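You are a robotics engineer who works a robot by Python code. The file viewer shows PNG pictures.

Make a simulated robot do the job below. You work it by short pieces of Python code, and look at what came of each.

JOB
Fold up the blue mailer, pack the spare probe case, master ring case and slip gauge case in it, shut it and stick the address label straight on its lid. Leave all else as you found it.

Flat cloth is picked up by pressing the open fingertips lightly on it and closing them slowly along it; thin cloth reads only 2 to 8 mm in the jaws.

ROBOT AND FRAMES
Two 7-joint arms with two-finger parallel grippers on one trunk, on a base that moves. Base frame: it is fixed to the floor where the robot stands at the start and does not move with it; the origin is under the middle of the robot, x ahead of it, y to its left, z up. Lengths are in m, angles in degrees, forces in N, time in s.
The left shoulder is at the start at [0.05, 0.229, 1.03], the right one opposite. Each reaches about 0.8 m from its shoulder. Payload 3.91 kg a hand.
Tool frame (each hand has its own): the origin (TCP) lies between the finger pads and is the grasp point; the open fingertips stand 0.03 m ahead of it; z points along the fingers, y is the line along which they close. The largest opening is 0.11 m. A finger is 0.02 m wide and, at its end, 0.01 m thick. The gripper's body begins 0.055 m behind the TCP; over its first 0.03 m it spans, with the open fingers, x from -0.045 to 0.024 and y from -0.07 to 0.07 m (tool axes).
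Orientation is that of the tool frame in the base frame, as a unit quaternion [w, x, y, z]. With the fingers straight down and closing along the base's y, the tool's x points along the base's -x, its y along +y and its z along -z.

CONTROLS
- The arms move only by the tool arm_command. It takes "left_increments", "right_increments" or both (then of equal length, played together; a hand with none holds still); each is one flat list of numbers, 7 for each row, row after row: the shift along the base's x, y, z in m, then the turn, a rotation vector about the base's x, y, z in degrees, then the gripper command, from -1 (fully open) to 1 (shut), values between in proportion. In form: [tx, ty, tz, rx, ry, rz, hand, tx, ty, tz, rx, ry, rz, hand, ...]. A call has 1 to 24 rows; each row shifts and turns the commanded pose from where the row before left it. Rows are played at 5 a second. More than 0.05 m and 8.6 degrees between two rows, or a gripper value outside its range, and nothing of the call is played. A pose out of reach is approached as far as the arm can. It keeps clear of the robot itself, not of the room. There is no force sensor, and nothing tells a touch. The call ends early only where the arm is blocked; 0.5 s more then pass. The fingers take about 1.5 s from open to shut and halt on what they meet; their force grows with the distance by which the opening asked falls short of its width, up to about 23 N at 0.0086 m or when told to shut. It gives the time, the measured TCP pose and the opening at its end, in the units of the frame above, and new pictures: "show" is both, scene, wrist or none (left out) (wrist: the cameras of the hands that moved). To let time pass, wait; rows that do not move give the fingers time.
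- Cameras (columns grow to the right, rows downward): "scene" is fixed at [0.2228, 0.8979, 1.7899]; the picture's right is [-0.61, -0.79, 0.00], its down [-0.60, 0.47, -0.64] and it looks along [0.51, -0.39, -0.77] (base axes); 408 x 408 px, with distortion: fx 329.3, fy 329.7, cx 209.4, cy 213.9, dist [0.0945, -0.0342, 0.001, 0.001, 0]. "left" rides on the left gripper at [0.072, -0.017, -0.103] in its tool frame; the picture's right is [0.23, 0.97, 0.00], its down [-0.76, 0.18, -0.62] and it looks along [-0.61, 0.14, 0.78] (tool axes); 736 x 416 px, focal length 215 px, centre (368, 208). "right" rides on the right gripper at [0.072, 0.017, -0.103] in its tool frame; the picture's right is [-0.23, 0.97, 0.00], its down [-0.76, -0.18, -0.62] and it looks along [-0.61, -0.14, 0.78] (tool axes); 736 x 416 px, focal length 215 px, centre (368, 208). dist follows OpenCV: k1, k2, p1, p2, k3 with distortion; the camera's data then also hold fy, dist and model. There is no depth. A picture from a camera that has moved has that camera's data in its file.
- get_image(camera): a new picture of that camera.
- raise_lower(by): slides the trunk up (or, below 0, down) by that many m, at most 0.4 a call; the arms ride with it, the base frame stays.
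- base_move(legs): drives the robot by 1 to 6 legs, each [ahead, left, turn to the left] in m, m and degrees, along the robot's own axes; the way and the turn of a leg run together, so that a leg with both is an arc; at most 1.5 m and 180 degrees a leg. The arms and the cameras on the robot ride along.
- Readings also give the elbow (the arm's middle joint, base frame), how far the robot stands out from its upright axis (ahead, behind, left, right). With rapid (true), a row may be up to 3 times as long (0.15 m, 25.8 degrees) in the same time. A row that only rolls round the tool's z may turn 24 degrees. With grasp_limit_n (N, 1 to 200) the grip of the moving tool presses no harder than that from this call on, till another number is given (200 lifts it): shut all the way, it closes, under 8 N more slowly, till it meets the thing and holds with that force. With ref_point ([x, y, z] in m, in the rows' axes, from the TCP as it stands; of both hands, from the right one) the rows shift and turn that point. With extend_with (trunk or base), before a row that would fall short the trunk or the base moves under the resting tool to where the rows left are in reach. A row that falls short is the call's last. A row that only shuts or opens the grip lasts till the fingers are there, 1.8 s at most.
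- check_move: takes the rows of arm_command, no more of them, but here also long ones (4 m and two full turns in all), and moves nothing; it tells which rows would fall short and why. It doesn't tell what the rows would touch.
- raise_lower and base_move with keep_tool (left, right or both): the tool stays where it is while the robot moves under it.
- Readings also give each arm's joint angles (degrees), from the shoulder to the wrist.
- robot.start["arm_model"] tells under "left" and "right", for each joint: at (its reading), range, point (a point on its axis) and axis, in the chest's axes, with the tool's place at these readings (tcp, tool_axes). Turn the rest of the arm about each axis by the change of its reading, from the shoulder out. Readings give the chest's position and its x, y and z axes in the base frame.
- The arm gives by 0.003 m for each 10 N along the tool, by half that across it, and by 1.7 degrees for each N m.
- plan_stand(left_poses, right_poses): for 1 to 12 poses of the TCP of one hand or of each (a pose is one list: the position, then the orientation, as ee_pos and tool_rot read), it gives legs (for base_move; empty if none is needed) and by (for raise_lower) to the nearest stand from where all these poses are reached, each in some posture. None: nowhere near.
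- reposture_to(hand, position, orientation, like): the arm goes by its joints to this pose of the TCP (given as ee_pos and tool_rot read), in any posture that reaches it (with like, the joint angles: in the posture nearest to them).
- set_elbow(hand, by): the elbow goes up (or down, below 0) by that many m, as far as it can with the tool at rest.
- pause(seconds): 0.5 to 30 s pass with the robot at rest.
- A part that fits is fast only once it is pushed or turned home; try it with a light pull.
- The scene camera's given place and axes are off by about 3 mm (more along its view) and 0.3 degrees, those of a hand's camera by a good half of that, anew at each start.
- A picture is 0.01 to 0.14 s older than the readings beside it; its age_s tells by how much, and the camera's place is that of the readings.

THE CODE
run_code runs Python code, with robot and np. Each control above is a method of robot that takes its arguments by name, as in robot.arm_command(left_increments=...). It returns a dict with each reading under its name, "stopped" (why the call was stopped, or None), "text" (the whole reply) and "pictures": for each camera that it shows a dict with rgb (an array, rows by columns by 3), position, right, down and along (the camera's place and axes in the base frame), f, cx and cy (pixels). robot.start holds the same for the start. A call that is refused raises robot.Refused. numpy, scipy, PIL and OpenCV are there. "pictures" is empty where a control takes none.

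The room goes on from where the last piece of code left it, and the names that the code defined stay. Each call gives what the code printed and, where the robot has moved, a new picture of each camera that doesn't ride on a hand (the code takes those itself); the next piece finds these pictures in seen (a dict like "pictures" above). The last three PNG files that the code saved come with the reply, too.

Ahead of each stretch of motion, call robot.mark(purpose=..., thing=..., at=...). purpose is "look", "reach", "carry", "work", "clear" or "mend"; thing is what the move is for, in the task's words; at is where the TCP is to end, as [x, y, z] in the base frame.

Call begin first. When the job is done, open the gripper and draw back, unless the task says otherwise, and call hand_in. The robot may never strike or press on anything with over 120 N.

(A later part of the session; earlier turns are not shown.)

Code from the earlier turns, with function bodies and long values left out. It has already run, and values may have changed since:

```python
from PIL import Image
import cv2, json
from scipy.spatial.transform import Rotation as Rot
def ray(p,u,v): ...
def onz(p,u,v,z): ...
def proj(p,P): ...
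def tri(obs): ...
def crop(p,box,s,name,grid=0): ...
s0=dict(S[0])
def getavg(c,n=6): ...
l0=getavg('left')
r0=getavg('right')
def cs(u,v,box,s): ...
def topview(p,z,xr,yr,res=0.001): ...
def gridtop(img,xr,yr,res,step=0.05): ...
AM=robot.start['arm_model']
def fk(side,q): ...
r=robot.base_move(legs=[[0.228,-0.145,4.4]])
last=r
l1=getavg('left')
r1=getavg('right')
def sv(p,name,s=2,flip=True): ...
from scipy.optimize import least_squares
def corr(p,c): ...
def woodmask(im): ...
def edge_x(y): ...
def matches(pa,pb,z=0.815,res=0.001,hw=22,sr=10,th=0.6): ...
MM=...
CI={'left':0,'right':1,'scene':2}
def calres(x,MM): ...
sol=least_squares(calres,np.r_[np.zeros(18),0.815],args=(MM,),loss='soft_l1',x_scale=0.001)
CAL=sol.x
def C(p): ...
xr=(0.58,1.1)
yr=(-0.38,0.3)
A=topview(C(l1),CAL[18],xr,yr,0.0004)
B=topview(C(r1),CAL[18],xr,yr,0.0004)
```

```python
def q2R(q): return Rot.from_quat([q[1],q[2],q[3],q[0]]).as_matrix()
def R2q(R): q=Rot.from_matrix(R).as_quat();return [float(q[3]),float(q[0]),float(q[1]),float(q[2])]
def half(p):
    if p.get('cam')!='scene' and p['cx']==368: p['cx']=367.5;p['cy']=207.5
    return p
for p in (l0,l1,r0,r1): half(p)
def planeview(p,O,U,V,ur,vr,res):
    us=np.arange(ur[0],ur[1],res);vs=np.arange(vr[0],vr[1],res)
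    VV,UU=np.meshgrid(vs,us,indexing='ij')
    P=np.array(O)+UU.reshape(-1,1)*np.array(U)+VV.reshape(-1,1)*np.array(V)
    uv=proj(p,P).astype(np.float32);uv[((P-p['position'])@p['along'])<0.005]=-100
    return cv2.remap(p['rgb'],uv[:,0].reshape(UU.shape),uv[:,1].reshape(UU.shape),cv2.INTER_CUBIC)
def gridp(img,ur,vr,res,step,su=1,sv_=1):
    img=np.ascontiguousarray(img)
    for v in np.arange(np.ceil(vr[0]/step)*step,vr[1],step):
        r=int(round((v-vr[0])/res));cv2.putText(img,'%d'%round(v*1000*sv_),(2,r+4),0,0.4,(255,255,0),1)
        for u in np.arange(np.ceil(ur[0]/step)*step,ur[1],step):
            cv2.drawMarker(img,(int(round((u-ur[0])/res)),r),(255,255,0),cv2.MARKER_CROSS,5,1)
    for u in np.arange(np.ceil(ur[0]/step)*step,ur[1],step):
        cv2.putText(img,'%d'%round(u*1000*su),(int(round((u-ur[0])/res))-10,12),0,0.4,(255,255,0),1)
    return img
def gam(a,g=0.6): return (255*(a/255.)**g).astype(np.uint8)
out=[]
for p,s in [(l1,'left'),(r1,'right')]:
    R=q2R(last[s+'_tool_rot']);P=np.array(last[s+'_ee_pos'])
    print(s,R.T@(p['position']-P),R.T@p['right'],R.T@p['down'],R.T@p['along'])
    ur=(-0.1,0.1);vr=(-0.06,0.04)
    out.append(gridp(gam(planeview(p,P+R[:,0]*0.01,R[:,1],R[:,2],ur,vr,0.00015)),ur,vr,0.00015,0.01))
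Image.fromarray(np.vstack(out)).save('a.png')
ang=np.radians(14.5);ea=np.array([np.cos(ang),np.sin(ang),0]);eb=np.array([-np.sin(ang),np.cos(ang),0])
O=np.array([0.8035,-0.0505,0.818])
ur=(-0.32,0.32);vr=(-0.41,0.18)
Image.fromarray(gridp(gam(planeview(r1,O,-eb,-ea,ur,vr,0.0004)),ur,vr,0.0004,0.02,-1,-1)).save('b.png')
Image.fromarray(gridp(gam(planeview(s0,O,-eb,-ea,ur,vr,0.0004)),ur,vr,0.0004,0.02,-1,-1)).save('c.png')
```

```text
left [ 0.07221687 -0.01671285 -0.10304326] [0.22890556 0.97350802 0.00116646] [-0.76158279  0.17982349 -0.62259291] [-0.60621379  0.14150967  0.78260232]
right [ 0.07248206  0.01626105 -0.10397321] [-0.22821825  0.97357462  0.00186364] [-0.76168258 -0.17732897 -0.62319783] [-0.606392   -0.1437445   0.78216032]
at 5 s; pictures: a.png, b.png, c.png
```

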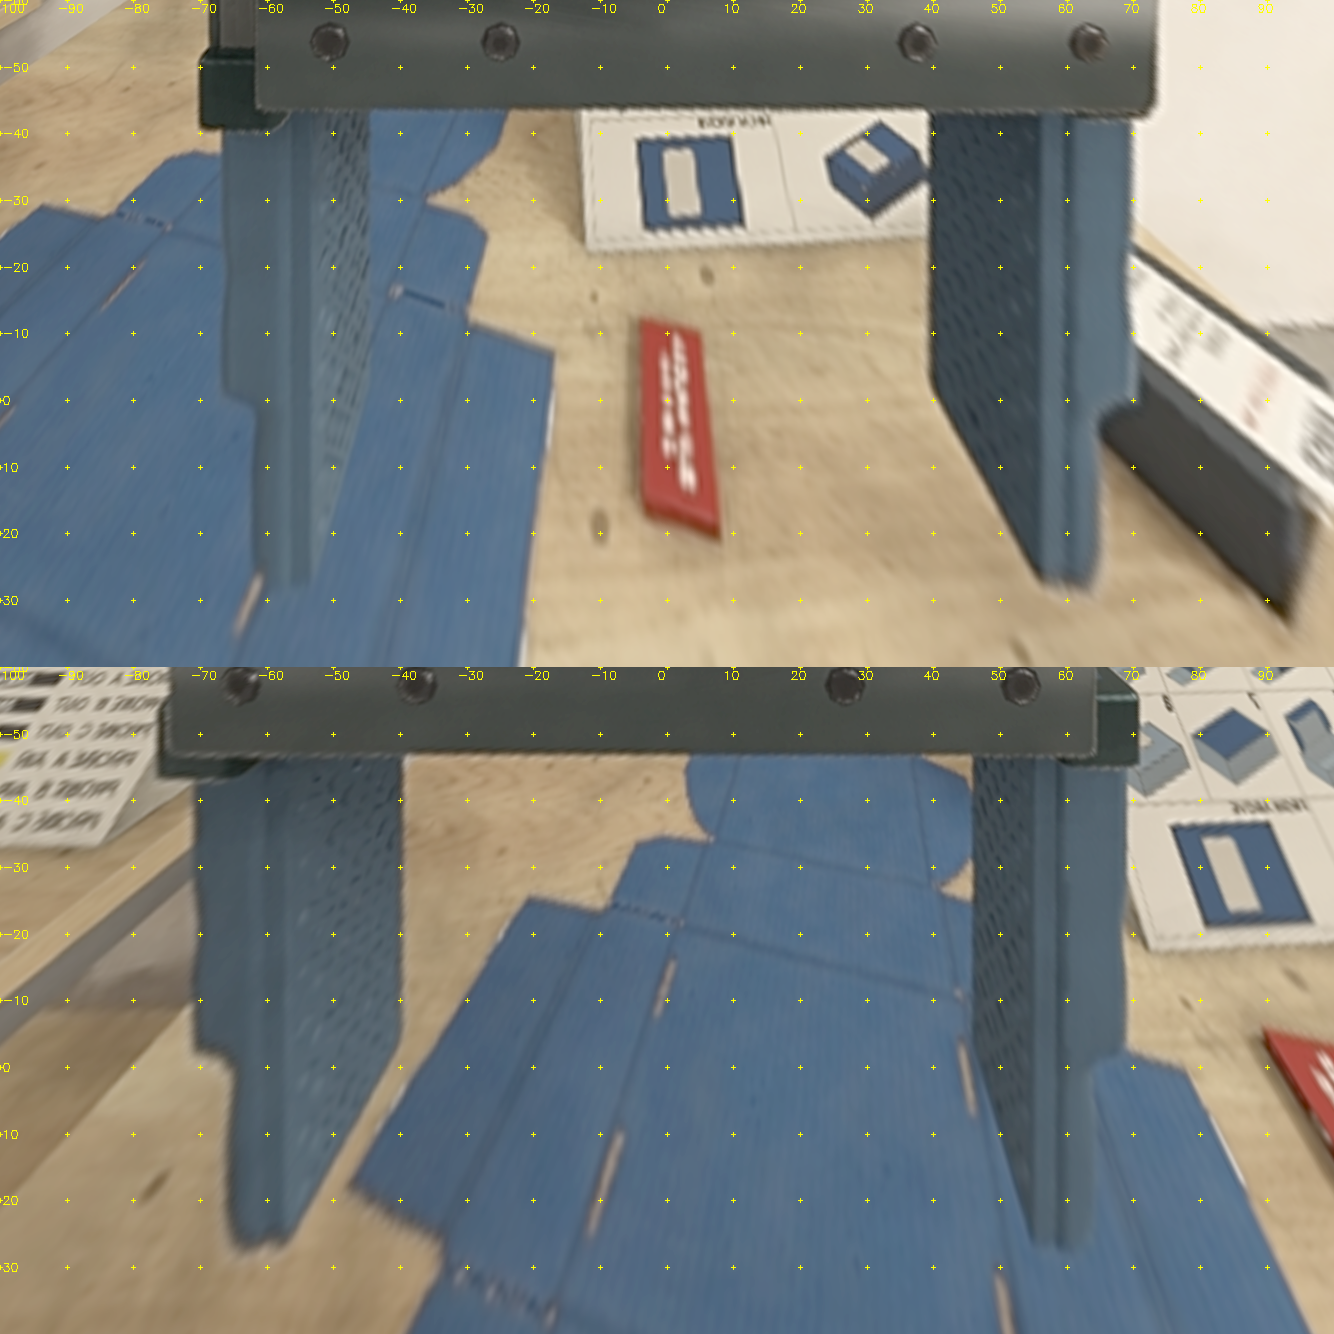

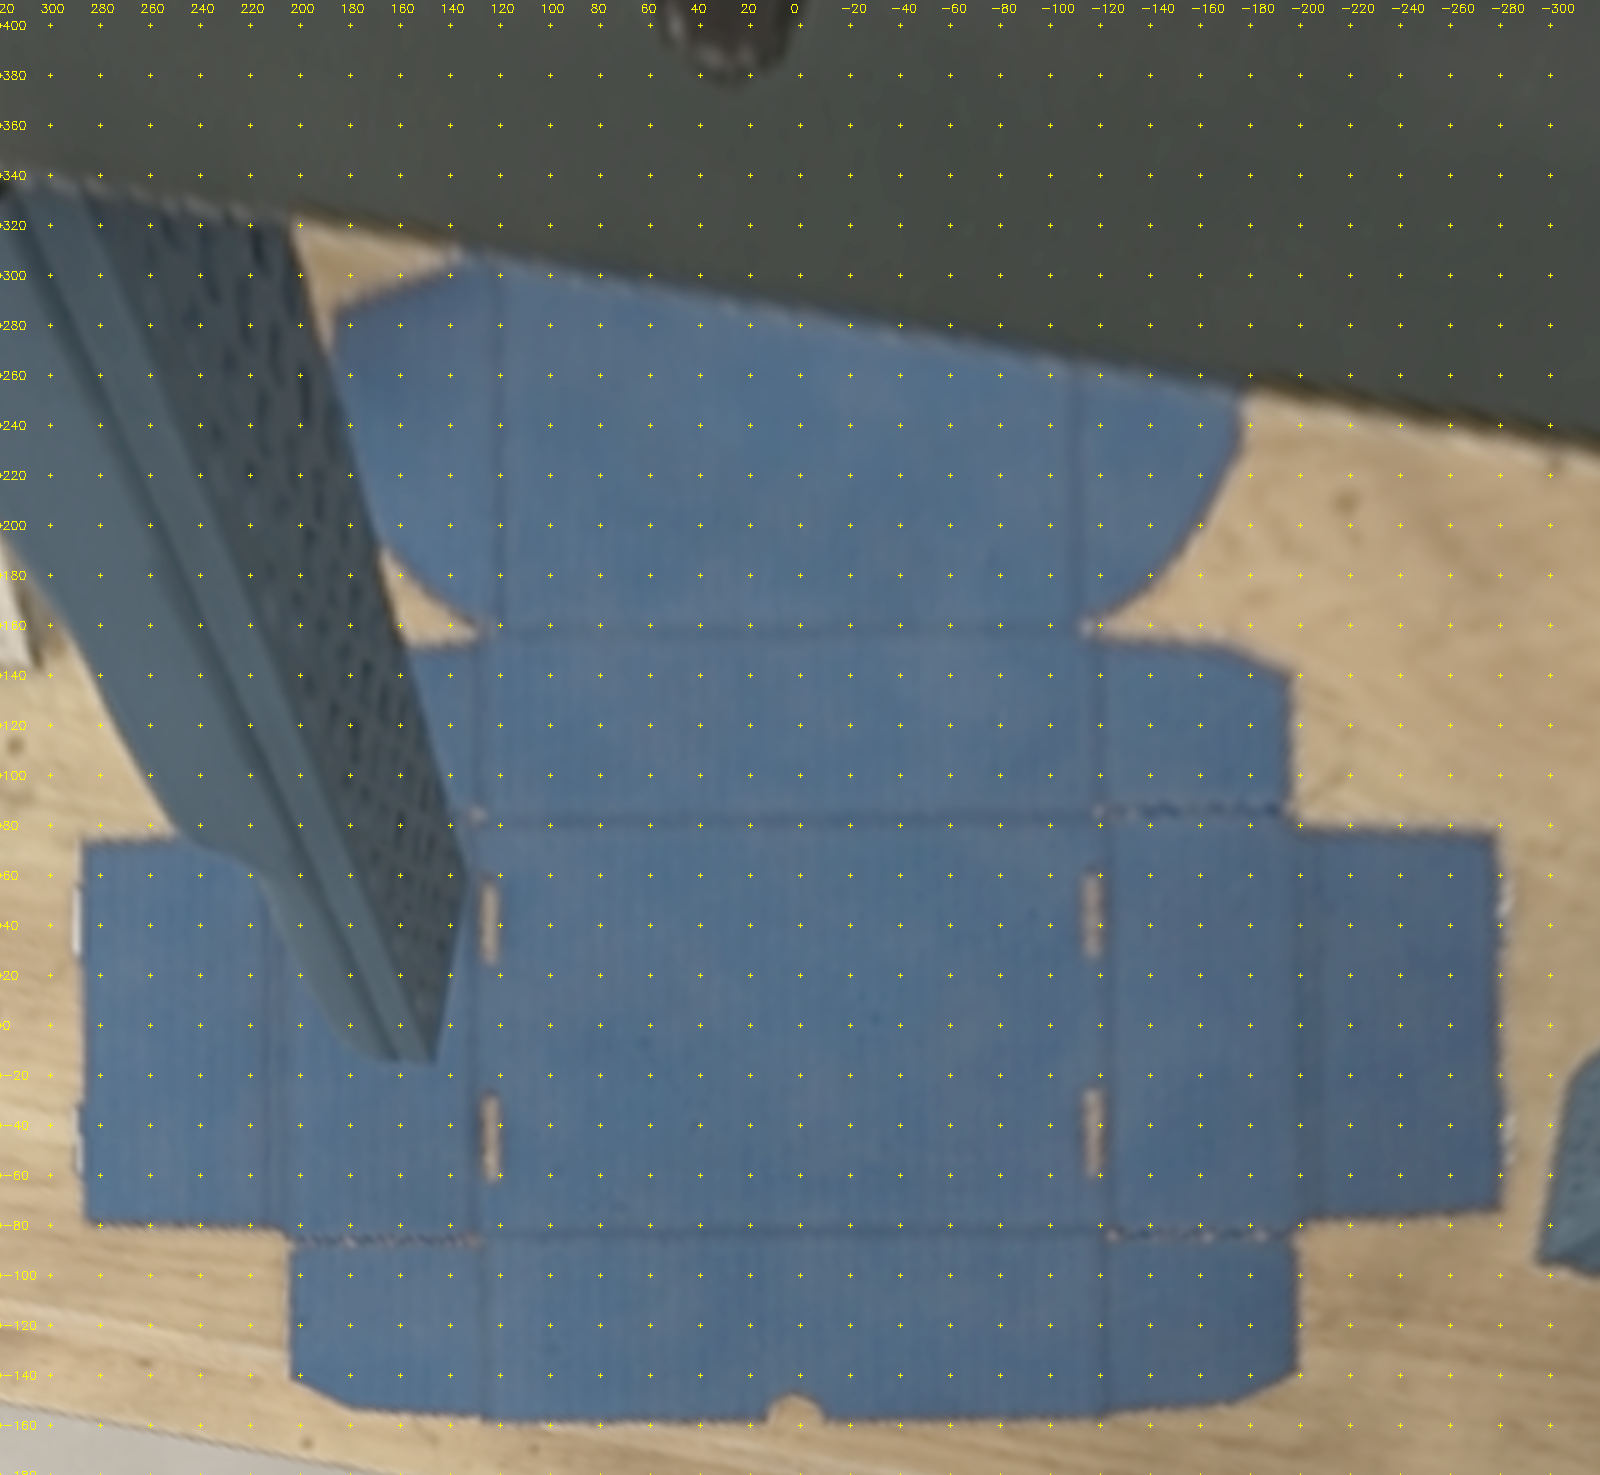

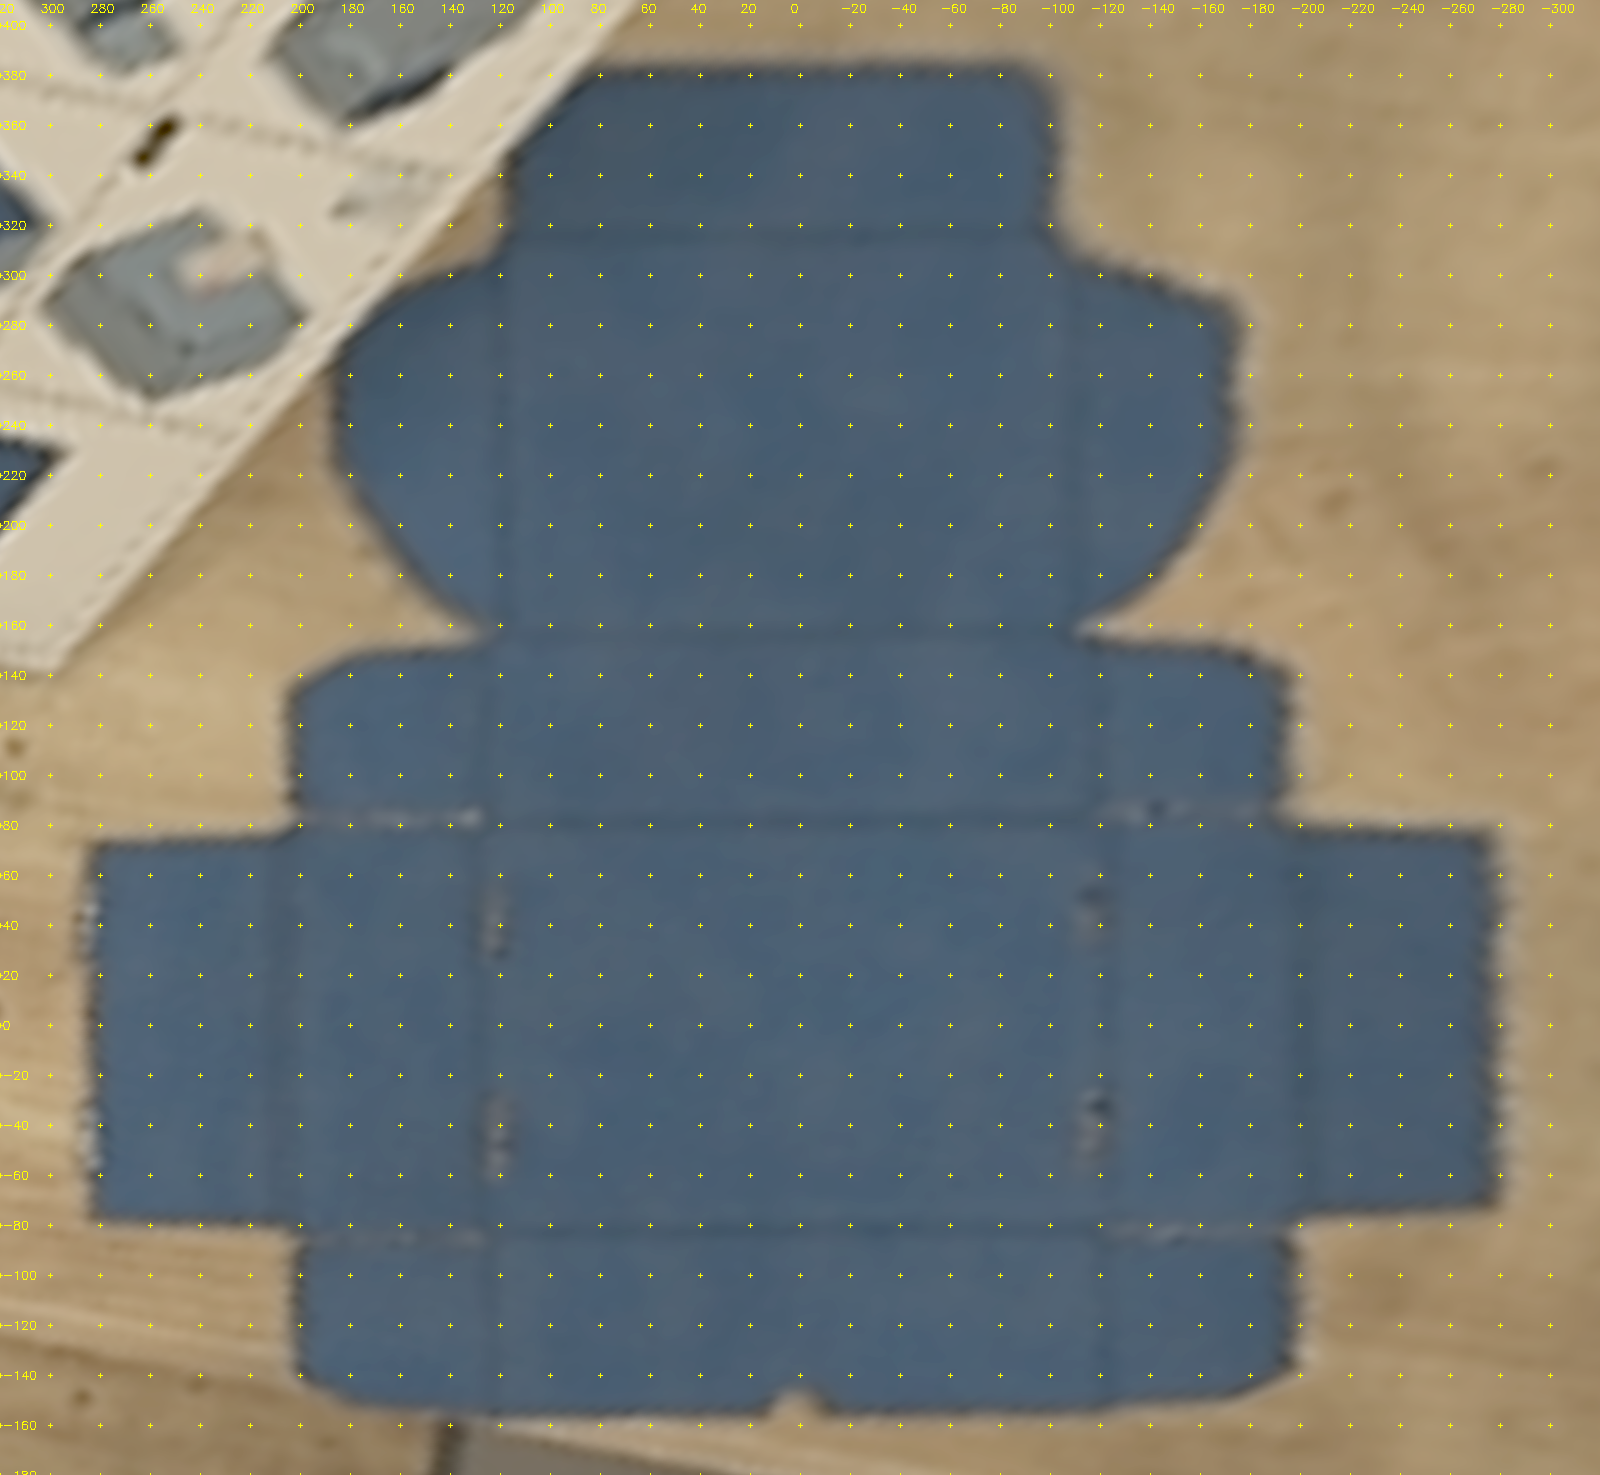

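```python
def Rv(ax,deg): return Rot.from_rotvec(np.array(ax,float)*np.radians(deg)).as_matrix()
X_,Y_,Z_=np.eye(3)
DOWN=np.array([[-1,0,0],[0,1,0],[0,0,-1.]])
ZT=0.816
BOX={'c':np.array([0.8026,-0.0471,ZT+0.001]),'R':Rv(Z_,14.85)}
def W(p,B=None): B=B or BOX;return np.array(p,float)@B['R'].T+B['c']
def Bx(p,B=None): B=B or BOX;return (np.array(p,float)-B['c'])@B['R']
A0=dict(f=0,k=0,lid=0,tuck=0,dL=0,dR=0,fL=0,fR=0,kL=0,kR=0,oL=0,oR=0,sL=0,sR=0,iL=0,iR=0)
def hinge(T,p,ax,deg):
    R=Rv(ax,deg);M=np.eye(4);M[:3,:3]=R;p=np.array([p[0],p[1],0])/1000;M[:3,3]=p-R@p;return T@M
def panels(A,B=None):
    B=B or BOX;A={**A0,**A};T=np.eye(4);T[:3,:3]=B['R'];T[:3,3]=B['c'];P={}
    def add(n,T,pts): p=np.c_[np.array(pts,float)/1000,np.zeros(len(pts))];P[n]=p@T[:3,:3].T+T[:3,3]
    add('base',T,[(-83,-127.5),(83,-127.5),(83,127.5),(-83,127.5)])
    for n,g in(('f',-1),('k',1)):
        Tw=hinge(T,(83*g,0),-g*Y_,A[n]);add(n,Tw,[(83*g,-124),(157*g,-124),(157*g,124),(83*g,124)])
        for m,s in(('L',1),('R',-1)):
            add(n+m,hinge(Tw,(0,124*s),s*X_,A[n+m]),[(86*g,124*s),(154*g,124*s),(150*g,179*s),(139*g,201*s),(86*g,201*s)])
    Tl=hinge(Tw,(157,0),-Y_,A['lid']);add('lid',Tl,[(157,-115),(316,-115),(316,115),(157,115)])
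    add('tuck',hinge(Tl,(316,0),-Y_,A['tuck']),[(316,-109),(372,-107),(384,-95),(384,95),(372,107),(316,109)])
    for m,s in(('L',1),('R',-1)):
        add('d'+m,hinge(Tl,(0,115*s),s*X_,A['d'+m]),[(160,115*s),(170,137*s),(188,158*s),(228,180*s),(287,180*s),(309,115*s)])
        To=hinge(T,(0,127.5*s),s*X_,A['o'+m]);add('o'+m,To,[(-82,127.5*s),(82,127.5*s),(82,202*s),(-82,202*s)])
        Ts=hinge(To,(0,202*s),s*X_,A['s'+m]);add('s'+m,Ts,[(-79,202*s),(79,202*s),(79,210*s),(-79,210*s)])
        add('i'+m,hinge(Ts,(0,210*s),s*X_,A['i'+m]),[(-78,210*s),(78,210*s),(75,283.5*s),(-75,283.5*s)])
    return P
def samp(poly,d=0.005):
    out=[]
    for i in range(1,len(poly)-1):
        a,b,c=poly[0],poly[i],poly[i+1];n=int(max(np.linalg.norm(b-a),np.linalg.norm(c-a),np.linalg.norm(c-b))/d)+1
        u,v=np.meshgrid(np.arange(n+1),np.arange(n+1));k=u+v<=n
        out.append(a+np.outer(u[k]/n,b-a)+np.outer(v[k]/n,c-a))
    return np.vstack(out)
def handboxes(side,gap):
    h=gap/2;o=-0.017 if side=='left' else 0.017
    return {'tip+':([-.01,h,0],[.01,h+.01,.03]),'tip-':([-.01,-h-.01,0],[.01,-h,.03]),
      'fin+':([-.01,h,-.055],[.01,h+.015,0]),'fin-':([-.01,-h-.015,-.055],[.01,-h,0]),
      'body':([-.045,-.07,-.085],[.024,.07,-.055]),'up':([-.04,-.07,-.14],[.035,.07,-.085]),
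      'cam':([.03,o-.03,-.14],[.095,o+.03,-.088]),'wrist':([-.05,-.05,-.24],[.05,.05,-.14])}
def dist_hand(side,p,R,gap,pts,skip=()):
    q=(pts-p)@R;best=(9,None)
    for n,(lo,hi) in handboxes(side,gap).items():
        if n[:3] in skip: continue
        d=np.maximum(np.array(lo)-q,q-np.array(hi));s=(np.linalg.norm(np.maximum(d,0),axis=1)+np.minimum(d.max(1),0)).min()
        if s<best[0]: best=(s,n)
    return best
def handpts(side,p,R,gap,d=0.012):
    out=[]
    for n,(lo,hi) in handboxes(side,gap).items():
        g=np.meshgrid(*[np.linspace(l,h,int((h-l)/d)+2) for l,h in zip(lo,hi)]);out.append(np.stack([x.ravel() for x in g],1))
    return np.vstack(out)@R.T+p
def overlay(p,A,name=None,s=2,box=None,B=None,flip=None,g=0.7,only=None,extra=()):
    im=cv2.resize(gam(p['rgb'],g),None,fx=s,fy=s,interpolation=cv2.INTER_CUBIC)
    polys=[v for n,v in panels(A,B).items() if only is None or n in only] if A is not None else []
    for poly in polys+list(extra):
        for i in range(len(poly)):
            L=np.linspace(poly[i],poly[(i+1)%len(poly)],12);L=L[(L-p['position'])@p['along']>0.02]
            if len(L)>1: cv2.polylines(im,[np.clip((proj(p,L)+0.5)*s-0.5,-9000,9000).round().astype(np.int32)],False,(255,255,0),1,cv2.LINE_AA)
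    if box: im=im[int(box[1]*s):int(box[3]*s),int(box[0]*s):int(box[2]*s)]
    if flip: im=np.rot90(im,flip)
    if name: Image.fromarray(np.ascontiguousarray(im)).save(name)
    return im
def cam(c,n=4):
    p=getavg(c,n);p['cam']=c;return half(p)
# motion helpers: a pose is (tcp, R, gap)
CMD={s:(np.array(last[s+'_ee_pos']),q2R(last[s+'_tool_rot']),0.11) for s in('left','right')}
def ori(pitch=0,yaw=0,roll=0,B=None):
    "fingers lean by pitch from straight down toward heading yaw (box frame); roll about the fingers"
    B=B or BOX;return B['R']@Rv(Z_,yaw)@Rv(Y_,-pitch)@DOWN@Rv(Z_,roll)
def at(pt,R,gap,off=(0,0,0.03)): return (np.array(pt,float)-R@np.array(off,float),R,gap)
def lerp(a,b,t):
    return (a[0]+(b[0]-a[0])*t,Rot.from_rotvec(Rot.from_matrix(b[1]@a[1].T).as_rotvec()*t).as_matrix()@a[1],a[2]+(b[2]-a[2])*t)
def seg(a,b,step=0.04,dang=7.5,n=None):
    n=n or int(max(1,np.ceil(np.linalg.norm(b[0]-a[0])/step),np.ceil(np.degrees(Rot.from_matrix(b[1]@a[1].T).magnitude())/dang)))
    return [lerp(a,b,(i+1)/n) for i in range(n)]
def chain(start,*ways):
    out=[];a=start
    for w in ways:
        st=0.04
        if len(w)==2: w,st=w
        out+=seg(a,w,st);a=w
    return out
def rows(start,path):
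    o=[];a=start
    for b in path:
        o+=list(b[0]-a[0])+list(np.degrees(Rot.from_matrix(b[1]@a[1].T).as_rotvec()))+[float(np.clip(1-2*b[2]/0.11,-1,1))];a=b
    return [float(x) for x in o]
def pad(L,Rr):
    n=max(len(L or []),len(Rr or []));return [(x+[x[-1]]*(n-len(x))) if x else None for x in(L,Rr)],n
def chk(left=None,right=None):
    (L,Rr),n=pad(left,right);idx=sorted(set(np.linspace(0,n-1,min(n,24)).round().astype(int)))
    kw={s+'_increments':rows(CMD[s],[x[i] for i in idx]) for s,x in(('left',L),('right',Rr)) if x}
    print(robot.check_move(**kw)['text'])
def report(r):
    for s in('left','right'):
        p=np.array(r[s+'_ee_pos']);e=Rot.from_matrix(q2R(r[s+'_tool_rot'])@CMD[s][1].T).as_rotvec()
        print(s,p,'err mm',np.round((p-CMD[s][0])*1000,1),'deg',np.round(np.degrees(e),1),'gap',r[s+'_finger_gap'],'q',r[s+'_joint angles'],'elb',r[s+'_elbow'])
    print('t',r['t'],'chest',r['chest position'],'stopped',r['stopped'])
def go(left=None,right=None,quiet=False,**kw):
    global last
    (L,Rr),n=pad(left,right);k=int(np.ceil(n/24));sz=int(np.ceil(n/k))
    for i in range(0,n,sz):
        a={s+'_increments':rows(CMD[s],x[i:i+sz]) for s,x in(('left',L),('right',Rr)) if x}
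        last=robot.arm_command(**a,**kw)
        for s,x in(('left',L),('right',Rr)):
            if x: CMD[s]=x[i:i+sz][-1]
        if last['stopped']: print(last['text']);break
    if not quiet: report(last)
    return not last['stopped']
def mk(purpose,thing,pose): robot.mark(purpose=purpose,thing=thing,at=[float(x) for x in pose[0]])
B1={'c':np.array([0.684,-0.087,ZT+0.001]),'R':Rv(Z_,4.1)}
def holdL(a,b,z,B,pitch=25,gap=0.10): return at(W([a,b,z],B),ori(pitch,B=B),gap,(0.01,0,0.03))
pL=chain(CMD['left'],holdL(-0.068,0.02,0.05,BOX),holdL(-0.068,0.02,0,BOX),holdL(-0.068,0.02,0,B1),holdL(-0.066,0.02,-0.012,B1),holdL(0,0.02,0.0,B1,30))
Rr=ori(70,60,0,B1)
pR=chain(CMD['right'],at(W([0.1,-0.3,0.15],B1),ori(50,45,0,B1),0),at(W([0.22,-0.13,0.04],B1),Rr,0),at(W([0.17,-0.11,0.14],B1),ori(60,85,0,B1),0),at(W([0.02,-0.11,0.14],B1),ori(60,95,0,B1),0))
chk(left=pL);chk(right=pR)
overlay(r1,{},'a.png',flip=2)
```

```text
left hand would fall short: row 10, 11, 12, 13, 14, 15 (row 10: joint 1, 2 at its end (1 is at the shoulder); short by 0.011 m and 1.0 degrees; another posture of the arm reaches the last pose; with extend_with the robot looks for a place from which the rows are in reach)
right hand would fall short: row 10, 11, 12, 13, 14, 15, 16, 17, 18, 19, 20, 21, 22, 23, 24 (row 10: joint 7 at its end (1 is at the shoulder); short by 0.038 m and 6.0 degrees; another posture of the arm reaches the last pose; with extend_with the robot looks for a place from which the rows are in reach)
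at 5 s; pictures: scene, a.png
```

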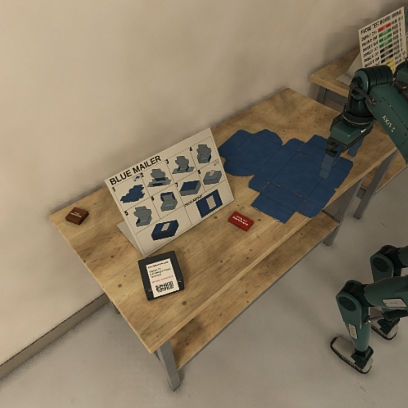

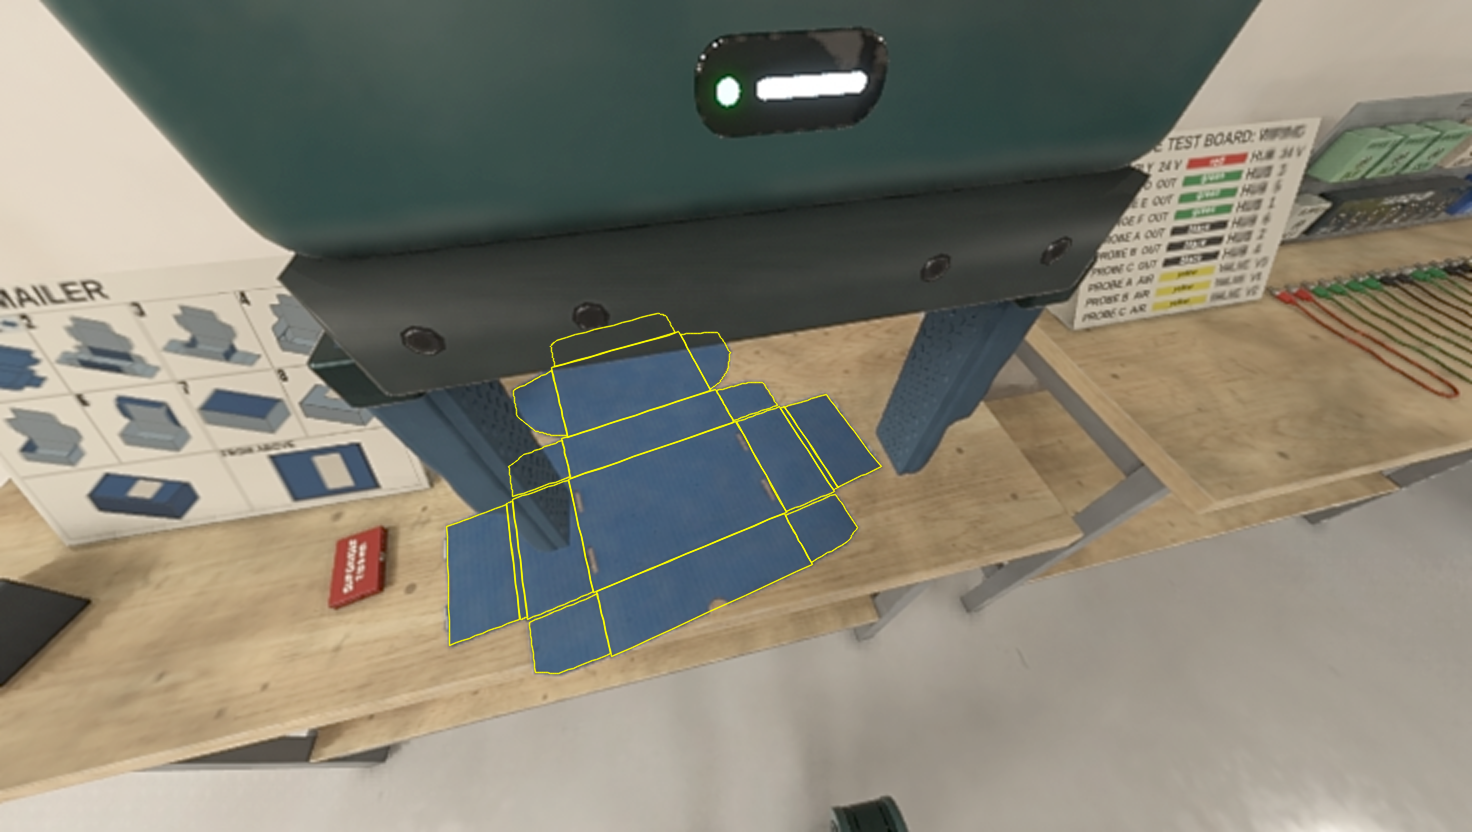

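```python
for s in ['left','right']: print(np.round(fk(s,[0]*7)[3],2).tolist())
AX0={s:np.round(fk(s,[0]*7)[3]) for s in AM}
def wrap(a): return (np.array(a)+180)%360-180
def euler_solve(R,a1,a2,a3):
    # R=Rv(a1,q1)Rv(a2,q2)Rv(a3,q3)
    nm=''.join('XYZ'[int(np.argmax(abs(a)))] for a in(a1,a2,a3));sg=np.array([a.sum() for a in(a1,a2,a3)])
    e=Rot.from_matrix(R).as_euler(nm,degrees=True)
    e2=[e[0]+180,-e[1],e[2]+180] if nm[0]==nm[2] else [e[0]+180,180-e[1],e[2]+180]
    return [wrap(e*sg),wrap(np.array(e2)*sg)]
def chest(r=None):
    r=r or last;return np.array(r['chest position']),np.array(r['chest axes']).T
def ikall(side,pose,ch=None,sw=np.arange(-30,151,10),margin=2):
    c,Rc=ch or chest();p=Rc.T@(pose[0]-c);R=Rc.T@pose[1];sg=1 if side=='left' else -1
    S=np.array([0.05,0.229*sg,0]);Wp=p-0.19*R[:,2];d=Wp-S;L=np.linalg.norm(d);ax=AX0[side];out=[]
    u=np.array([0.02,0,-0.31]);f=np.array([-0.02,0,-0.30]);l1,l2=np.linalg.norm(u),np.linalg.norm(f)
    if L>l1+l2-0.002: return []
    q4=np.degrees(np.arccos(np.clip((L*L-l1*l1-l2*l2)/(2*l1*l2),-1,1))+np.arctan2(.02,.31)+np.arctan2(.02,.30))
    R4=Rv(ax[3],q4);w0=u+R4@f;n=d/L
    dn=-Z_+n*n[2];dn/=np.linalg.norm(dn);o=np.cross(n,dn)*sg
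    def fr(a,b): a=a/np.linalg.norm(a);b=b-a*(a@b);b/=np.linalg.norm(b);return np.stack([a,b,np.cross(a,b)],1)
    rg=np.array(AM[side]['range'])
    for s in sw:
        e=dn*np.cos(np.radians(s))+o*np.sin(np.radians(s));R3=fr(n,e)@fr(w0,u).T
        for qa in euler_solve(R3,*ax[:3]):
            for qb in euler_solve((R3@R4).T@R@DOWN.T,*ax[4:]):
                q=np.r_[qa,q4,qb];m=np.minimum(q-rg[:,0],rg[:,1]-q).min()
                if m>margin: out.append((s,q,m,Rc@(S+R3@u)+c))
    return out
def iksum(side,pose,ch=None,label=''):
    o=ikall(side,pose,ch);t=label+' '
    for b in(1,-1):
        k=[x for x in o if np.sign(x[1][5])==b]
        if k: best=max(k,key=lambda x:min(x[2],30)-abs(x[0]-50)*0.05);t+='| q6%+d sw %s best %d %s '%(b,'%d..%d(%d)'%(k[0][0],k[-1][0],len(k)),best[0],best[1].round().astype(int).tolist())
    print(t)
o=ikall('left',CMD['left']);print(o[0][1],fk('left',o[0][1])[0],chest()[1].T@(CMD['left'][0]-chest()[0]))
iksum('left',CMD['left'],label='now');iksum('right',CMD['right'],label='now')
for n,p in dict(h0=holdL(-0.068,0.02,0,BOX),h1=holdL(-0.068,0.02,0,B1),h2=holdL(0,0.02,0.0,B1,30),h3=holdL(0.02,0.05,0.0,B1,0),
   strad=at(W([0,0.1,0.02],B1),ori(0,0,0,B1),0),push=at(W([0,0.06,0.1],B1),ori(0,0,0,B1),0),und=at(W([-0.05,0.19,-0.02],B1),ori(40,0,0,B1),0),
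   ear=at(W([0.1,0.18,0.04],B1),ori(45,-80,0,B1),0),ear2=at(W([0.1,0.18,0.04],B1),ori(45,-80,-90,B1),0),ear3=at(W([0.1,0.18,0.04],B1),ori(45,-80,90,B1),0)).items(): iksum('left',p,label='L '+n)
for n,p in dict(lid0=at(W([0.22,-0.13,0.04],B1),ori(70,60,0,B1),0),lid0r=at(W([0.22,-0.13,0.04],B1),ori(70,60,90,B1),0),lid0l=at(W([0.22,-0.13,0.04],B1),ori(70,60,-90,B1),0),lid1=at(W([0.17,-0.11,0.14],B1),ori(60,85,0,B1),0),lid2=at(W([0.02,-0.11,0.14],B1),ori(60,95,0,B1),0),
   front=at(W([-0.145,-0.06,-0.02],B1),ori(35,20,0,B1),0),strad=at(W([0,-0.1,0.02],B1),ori(0,0,0,B1),0),push=at(W([0,-0.06,0.1],B1),ori(0,0,0,B1),0),und=at(W([-0.05,-0.19,-0.02],B1),ori(40,0,0,B1),0),ear=at(W([0.1,-0.18,0.04],B1),ori(45,80,0,B1),0)).items(): iksum('right',p,label='R '+n)
```

```text
[[0.0, -1.0, 0.0], [1.0, 0.0, -0.0], [0.0, 0.0, 1.0], [0.0, -1.0, 0.0], [0.0, 0.0, 1.0], [0.0, -1.0, 0.0], [0.0, 0.0, 1.0]]
[[0.0, -1.0, 0.0], [-1.0, 0.0, -0.0], [0.0, 0.0, -1.0], [-0.0, -1.0, -0.0], [0.0, 0.0, -1.0], [0.0, -1.0, 0.0], [0.0, -0.0, -1.0]]
[ 167.86444588   66.24198474 -132.61256551  107.66901158  124.90735523
 -111.7523599    37.21856977] [0.32118989 0.35427686 0.06469974] [0.32118592 0.3542975  0.06475379]
now | q6+1 sw 90..130(6) best 110 [5, 127, 20, 108, -46, 99, -153] | q6-1 sw 90..130(6) best 110 [5, 127, 20, 108, 134, -99, 27] 
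now | q6+1 sw 90..150(7) best 130 [141, 11, -104, 90, -40, 89, -108] | q6-1 sw 90..150(7) best 130 [141, 11, -104, 90, 140, -89, 72] 
L h0 | q6+1 sw -10..140(11) best 90 [75, 20, -100, 95, -132, 77, -86] | q6-1 sw -10..140(16) best 80 [67, 21, -91, 95, 43, -82, 89] 
L h1 | q6+1 sw -20..140(12) best 100 [83, 18, -116, 117, -135, 77, -69] | q6-1 sw -20..140(17) best 80 [66, 23, -99, 117, 37, -88, 98] 
L h2 | q6+1 sw -20..140(11) best 100 [82, 19, -113, 108, -138, 73, -76] | q6-1 sw -20..140(17) best 80 [65, 23, -95, 108, 34, -83, 91] 
L h3 | q6+1 sw 30..140(12) best 80 [69, 21, -86, 84, -109, 84, -117] | q6-1 sw 30..140(12) best 80 [69, 21, -86, 84, 71, -84, 63] 
L strad | q6+1 sw 40..140(11) best 90 [77, 32, -95, 97, -103, 79, -114] | q6-1 sw 40..140(11) best 90 [77, 32, -95, 97, 77, -79, 66] 
L push | q6+1 sw 60..140(9) best 100 [94, 26, -103, 98, -88, 79, -109] | q6-1 sw 60..140(9) best 100 [94, 26, -103, 98, 92, -79, 71] 
L und | q6-1 sw -20..120(15) best 50 [-1, 43, -37, 129, 1, -72, 54] 
L ear | q6+1 sw -20..130(16) best 50 [40, 36, -32, 72, -92, 78, 111] | q6-1 sw -20..120(15) best 50 [40, 36, -32, 72, 88, -78, -69] 
L ear2 | q6+1 sw 10..130(10) best 50 [40, 36, -32, 72, -92, 78, -159] | q6-1 sw -20..120(15) best 50 [40, 36, -32, 72, 88, -78, 21] 
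L ear3 | q6+1 sw -20..130(16) best 50 [40, 36, -32, 72, -92, 78, 21] | q6-1 sw 10..90(9) best 50 [40, 36, -32, 72, 88, -78, -159] 
R lid0 | q6+1 sw -30..140(18) best 50 [47, 23, -42, 48, -65, 48, 96] | q6-1 sw -30..140(15) best 50 [47, 23, -42, 48, 115, -48, -84] 
R lid0r | q6+1 sw 90..140(6) best 120 [76, 27, -120, 48, 29, 39, 148] | q6-1 sw -30..140(15) best 50 [47, 23, -42, 48, 115, -48, 6] 
R lid0l | q6+1 sw -30..140(18) best 50 [47, 23, -42, 48, -65, 48, 6] | q6-1 sw 120..140(3) best 130 [80, 25, -131, 48, -138, -41, 143] 
R lid1 | q6+1 sw -30..140(18) best 50 [60, 24, -44, 52, -74, 76, 105] | q6-1 sw -30..140(15) best 50 [60, 24, -44, 52, 106, -76, -75] 
R lid2 | q6+1 sw 10..130(13) best 50 [39, 38, -33, 92, -75, 79, 117] | q6-1 sw 10..100(10) best 50 [39, 38, -33, 92, 105, -79, -63] 
R front | q6+1 sw 120..120(1) best 120 [90, 5, -143, 133, -162, 76, -45] | q6-1 sw -30..120(16) best 50 [31, 34, -87, 133, -1, -87, 71] 
R strad | q6+1 sw 40..140(11) best 90 [78, 27, -96, 95, -102, 79, -110] | q6-1 sw 40..140(11) best 90 [78, 27, -96, 95, 78, -79, 70] 
R push | q6+1 sw 60..150(10) best 100 [94, 21, -102, 95, -87, 79, -106] | q6-1 sw 60..150(10) best 100 [94, 21, -102, 95, 93, -79, 74] 
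R und | q6-1 sw -20..120(15) best 50 [8, 42, -49, 128, -2, -77, 62] 
R ear | q6+1 sw -20..130(16) best 50 [40, 35, -34, 76, -93, 76, 115] | q6-1 sw -20..120(15) best 50 [40, 35, -34, 76, 87, -76, -65]
at 5 s; pictures: none, as the robot has not moved
```

```python
def likeq(side,pose,sw=60,b=-1):
    k=[x for x in ikall(side,pose) if np.sign(x[1][5])==b and x[1][1]<95]
    return min(k,key=lambda x:abs(x[0]-sw))[1]
def repost(side,pose,sw=60,b=-1):
    global last
    q=likeq(side,pose,sw,b);print('like',q.round())
    last=robot.reposture_to(hand=side,position=[float(x) for x in pose[0]],orientation=R2q(pose[1]),like=[float(x) for x in q])
    CMD[side]=(pose[0],pose[1],CMD[side][2]);report(last)
pR0=at(W([0.02,-0.33,0.19],B1),ori(45,45,0,B1),0.11)
pL0=holdL(-0.085,0.03,0.14,BOX)
iksum('right',pR0);iksum('left',pL0)
mk('reach','blue mailer lid',pR0);repost('right',pR0,60)
mk('reach','blue mailer',pL0);repost('left',pL0,70)
l2=cam('left');r2=cam('right')
overlay(l2,{},'a.png',flip=2);overlay(r2,{},'b.png',flip=2)
```

```text
| q6+1 sw 10..150(15) best 110 [-14, 105, 1, 114, -54, 31, 142] | q6-1 sw 10..150(13) best 50 [11, 55, 9, 114, 83, -80, -23] 
 | q6+1 sw 60..150(10) best 100 [97, 24, -101, 107, -112, 82, -83] | q6-1 sw 60..150(10) best 100 [97, 24, -101, 107, 68, -82, 97] 
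like [  9.  64.   5. 114.  88. -72. -22.]
left [0.5312 0.2409 1.244 ] err mm [0.3 0.  0. ] deg [0. 0. 0.] gap 0.1101 q [4.9, 126.2, 20.7, 107.9, 132.9, -99.5, 27.0] elb [0.2533, 0.3377, 1.3713]
right [ 0.7147 -0.4309  1.0269] err mm [ 1.  -0.1 -1.3] deg [-0.1  0.  -0.1] gap 0.1098 q [9.1, 65.8, 3.7, 114.4, 89.1, -69.4, -22.2] elb [0.3658, -0.6407, 1.0587]
t 10.2 chest [0.238, -0.1369, 1.1796] stopped None
like [  71.   22.  -72.  107.   50. -103.   84.]
Traceback (most recent call last):
  File "code14", line 14, in <module>
    mk('reach','blue mailer',pL0);repost('left',pL0,70)
                                  ~~~~~~^^^^^^^^^^^^^^^
  File "code14", line 8, in repost
    last=robot.reposture_to(hand=side,position=[float(x) for x in pose[0]],orientation=R2q(pose[1]),like=[float(x) for x in q])
Refused: it found no way there; nothing moved
at 10 s; pictures: scene
```

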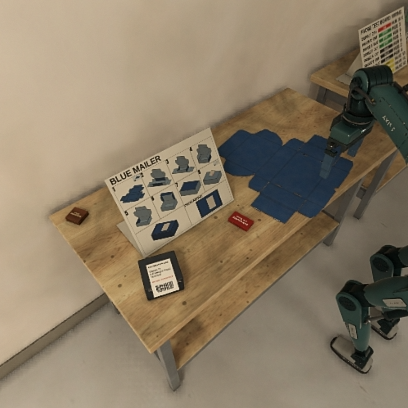

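```python
def jpath(side,q0,q1,n=30):
    c,Rc=chest();P=np.array([Rc@fk(side,np.array(q0)+(np.array(q1)-q0)*t)[0]+c for t in np.linspace(0,1,n)])
    a,b=P[0],P[-1];t=np.clip((P-a)@(b-a)/((b-a)@(b-a)),0,1)
    return np.linalg.norm(P-a-np.outer(t,b-a),axis=1).max(),min(a[2],b[2])-P[:,2].min(),P
q0=np.array(last['left_joint angles'])
for nm,pose in dict(a=pL0,b=holdL(-0.085,0.03,0.09,BOX),c=at(W([-0.12,0.15,0.14]),ori(30,-20),0.1),d=at(W([-0.12,0.22,0.14]),ori(35,-30),0.1),e=at(W([-0.1,0.1,0.12]),ori(35,-20),0.1)).items():
    for x in ikall('left',pose):
        if x[1][5]<0 and x[1][1]<100 and x[0] in(40,60,80,100):
            d,s,P=jpath('left',q0,x[1]);print(nm,x[0],x[1].round(),round(d,3),round(s,3),P.max(0).round(2))
s1=cam('scene');r2=cam('right');overlay(s1,{},'a.png',s=3);overlay(r2,{},'b.png',flip=2)
```

```text
a 60 [  63.   19.  -63.  107.   43. -109.   79.] 0.208 0.035 [0.71 0.33 1.24]
a 80 [ 79.  24. -82. 107.  57. -97.  89.] 0.186 0.017 [0.71 0.32 1.24]
a 100 [  97.   24. -101.  107.   68.  -82.   97.] 0.164 0.002 [0.71 0.32 1.24]
b 40 [  44.   12.  -50.  106.   21. -112.   64.] 0.237 0.043 [0.71 0.35 1.24]
b 60 [  58.   20.  -67.  106.   38. -104.   79.] 0.217 0.026 [0.71 0.34 1.24]
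b 80 [ 75.  24. -85. 106.  51. -92.  90.] 0.196 0.011 [0.71 0.33 1.24]
b 100 [  92.   23. -105.  106.   62.  -79.   99.] 0.174 0.001 [0.71 0.32 1.24]
c 40 [  29.   32.  -28.  135.   34. -111.   39.] 0.163 0.02 [0.63 0.31 1.24]
c 60 [ 43.  47. -45. 135.  45. -99.  54.] 0.156 0.011 [0.63 0.31 1.24]
c 80 [ 68.  56. -74. 135.  53. -85.  67.] 0.152 0.003 [0.63 0.32 1.24]
c 100 [ 101.   56. -110.  135.   57.  -69.   78.] 0.144 0.0 [0.63 0.32 1.24]
d 40 [  9.  39.  -3. 139.  45. -98.  17.] 0.107 0.003 [0.61 0.29 1.24]
d 60 [ 13.  58. -13. 139.  52. -84.  29.] 0.105 0.001 [0.61 0.29 1.24]
d 80 [ 34.  74. -40. 139.  55. -69.  41.] 0.116 0.0 [0.61 0.3  1.24]
d 100 [ 115.   77. -127.  139.   56.  -53.   53.] 0.144 0.0 [0.62 0.34 1.24]
e 40 [  31.   28.  -38.  129.   23. -103.   42.] 0.194 0.03 [0.66 0.32 1.24]
e 60 [ 46.  40. -56. 129.  34. -94.  58.] 0.187 0.018 [0.66 0.32 1.24]
e 80 [ 69.  47. -81. 129.  42. -83.  72.] 0.179 0.007 [0.66 0.33 1.24]
e 100 [  95.   45. -109.  129.   47.  -70.   86.] 0.166 0.0 [0.66 0.32 1.24]
at 10 s; pictures: a.png, b.png
```

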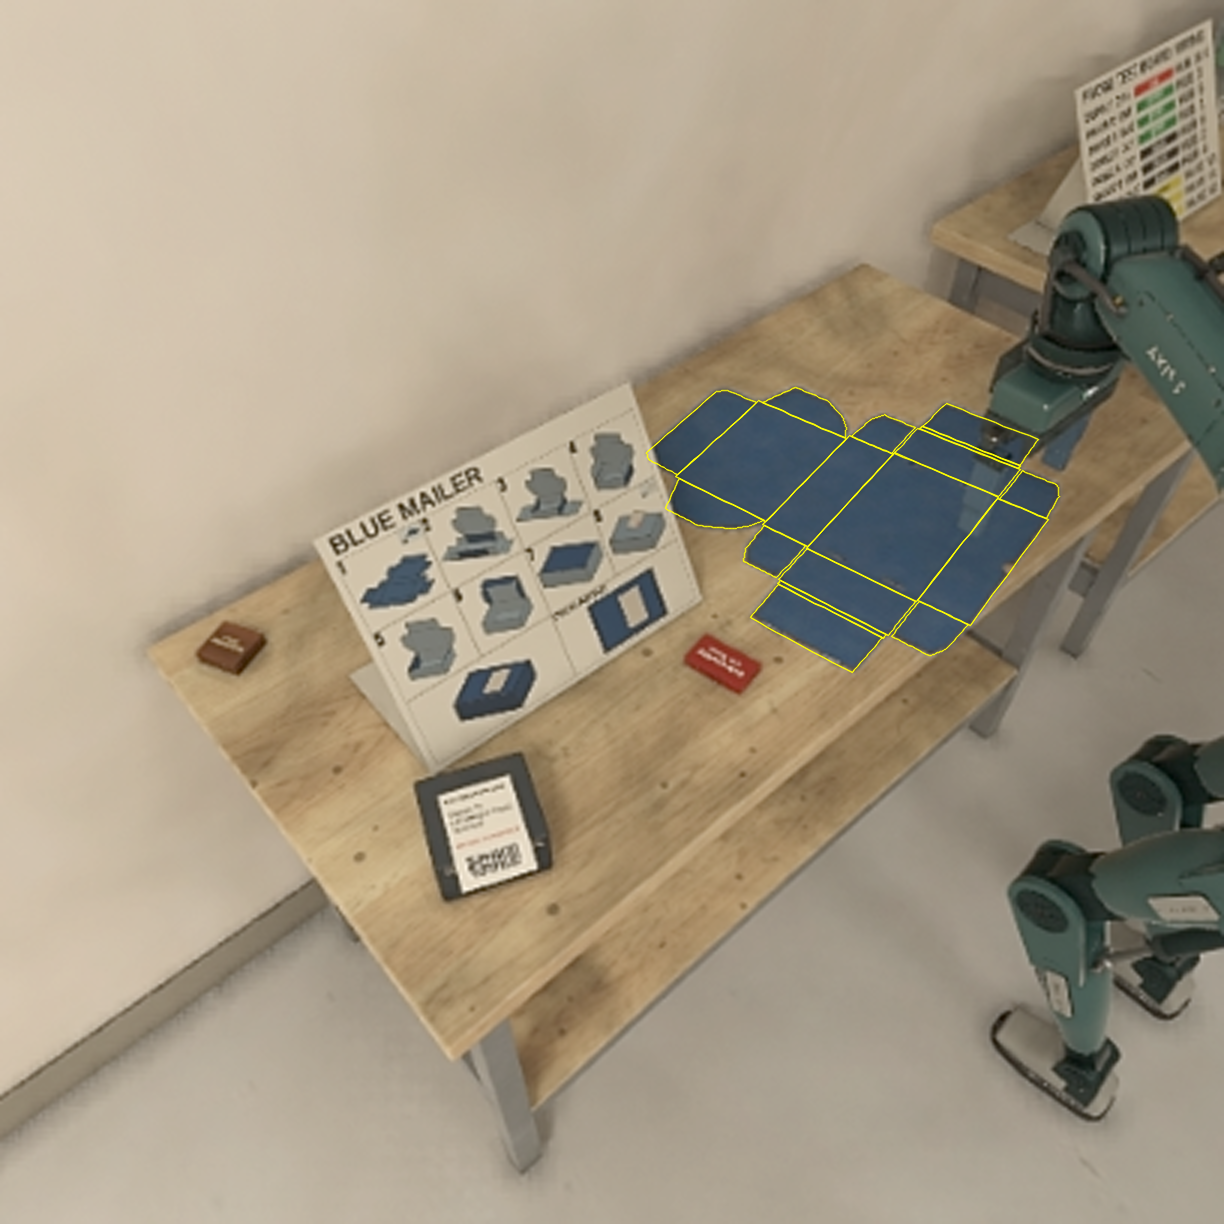

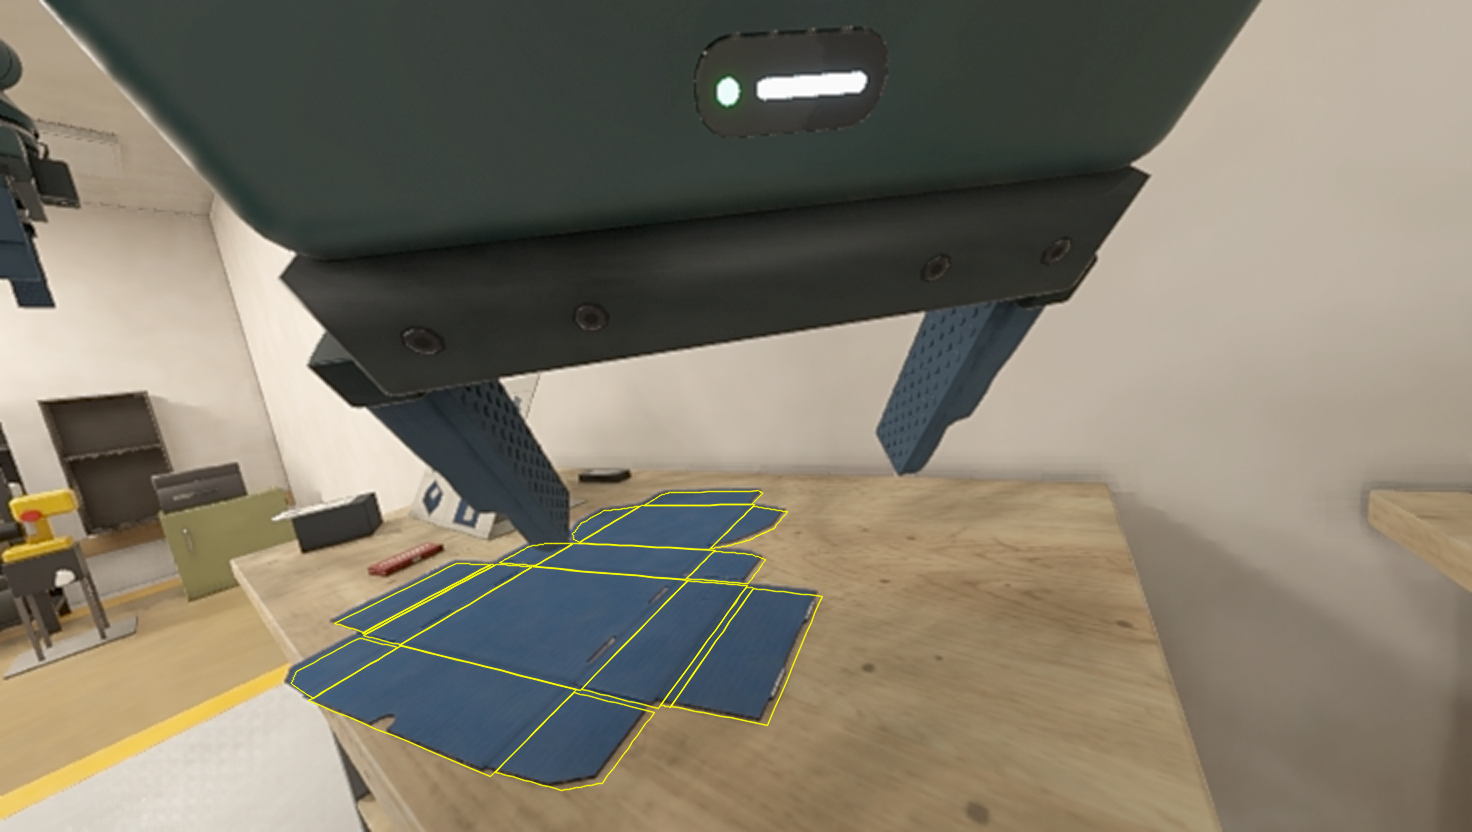

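```python
pL0=at(W([-0.12,0.13,0.14]),ori(30,-18),0.11)
mk('reach','blue mailer',pL0);repost('left',pL0,65)
l2=cam('left')
overlay(l2,{},'a.png',flip=2)
crop(gam(r2['rgb'][::-1,::-1]),(130,220,430,400),5,'b.png')
print(onz(r2,735-302,415-241,0.817))
```

```text
like [  47.   43.  -51.  133.   43. -101.   59.]
left [0.638  0.0475 0.9837] err mm [-0.3 -1.1  0.7] deg [ 0.2 -0.4  0.1] gap 0.1101 q [48.4, 43.6, -52.3, 133.4, 43.4, -100.3, 60.1] elb [0.4402, 0.3096, 1.0363]
right [ 0.7146 -0.4309  1.0268] err mm [ 0.9 -0.1 -1.4] deg [-0.2  0.1 -0. ] gap 0.1098 q [9.0, 65.8, 3.7, 114.5, 89.0, -69.4, -22.2] elb [0.3658, -0.6407, 1.0587]
t 16.8 chest [0.2372, -0.138, 1.1804] stopped None
[1.16317535 0.39337949 0.817     ]
at 17 s; pictures: scene, a.png, b.png
```

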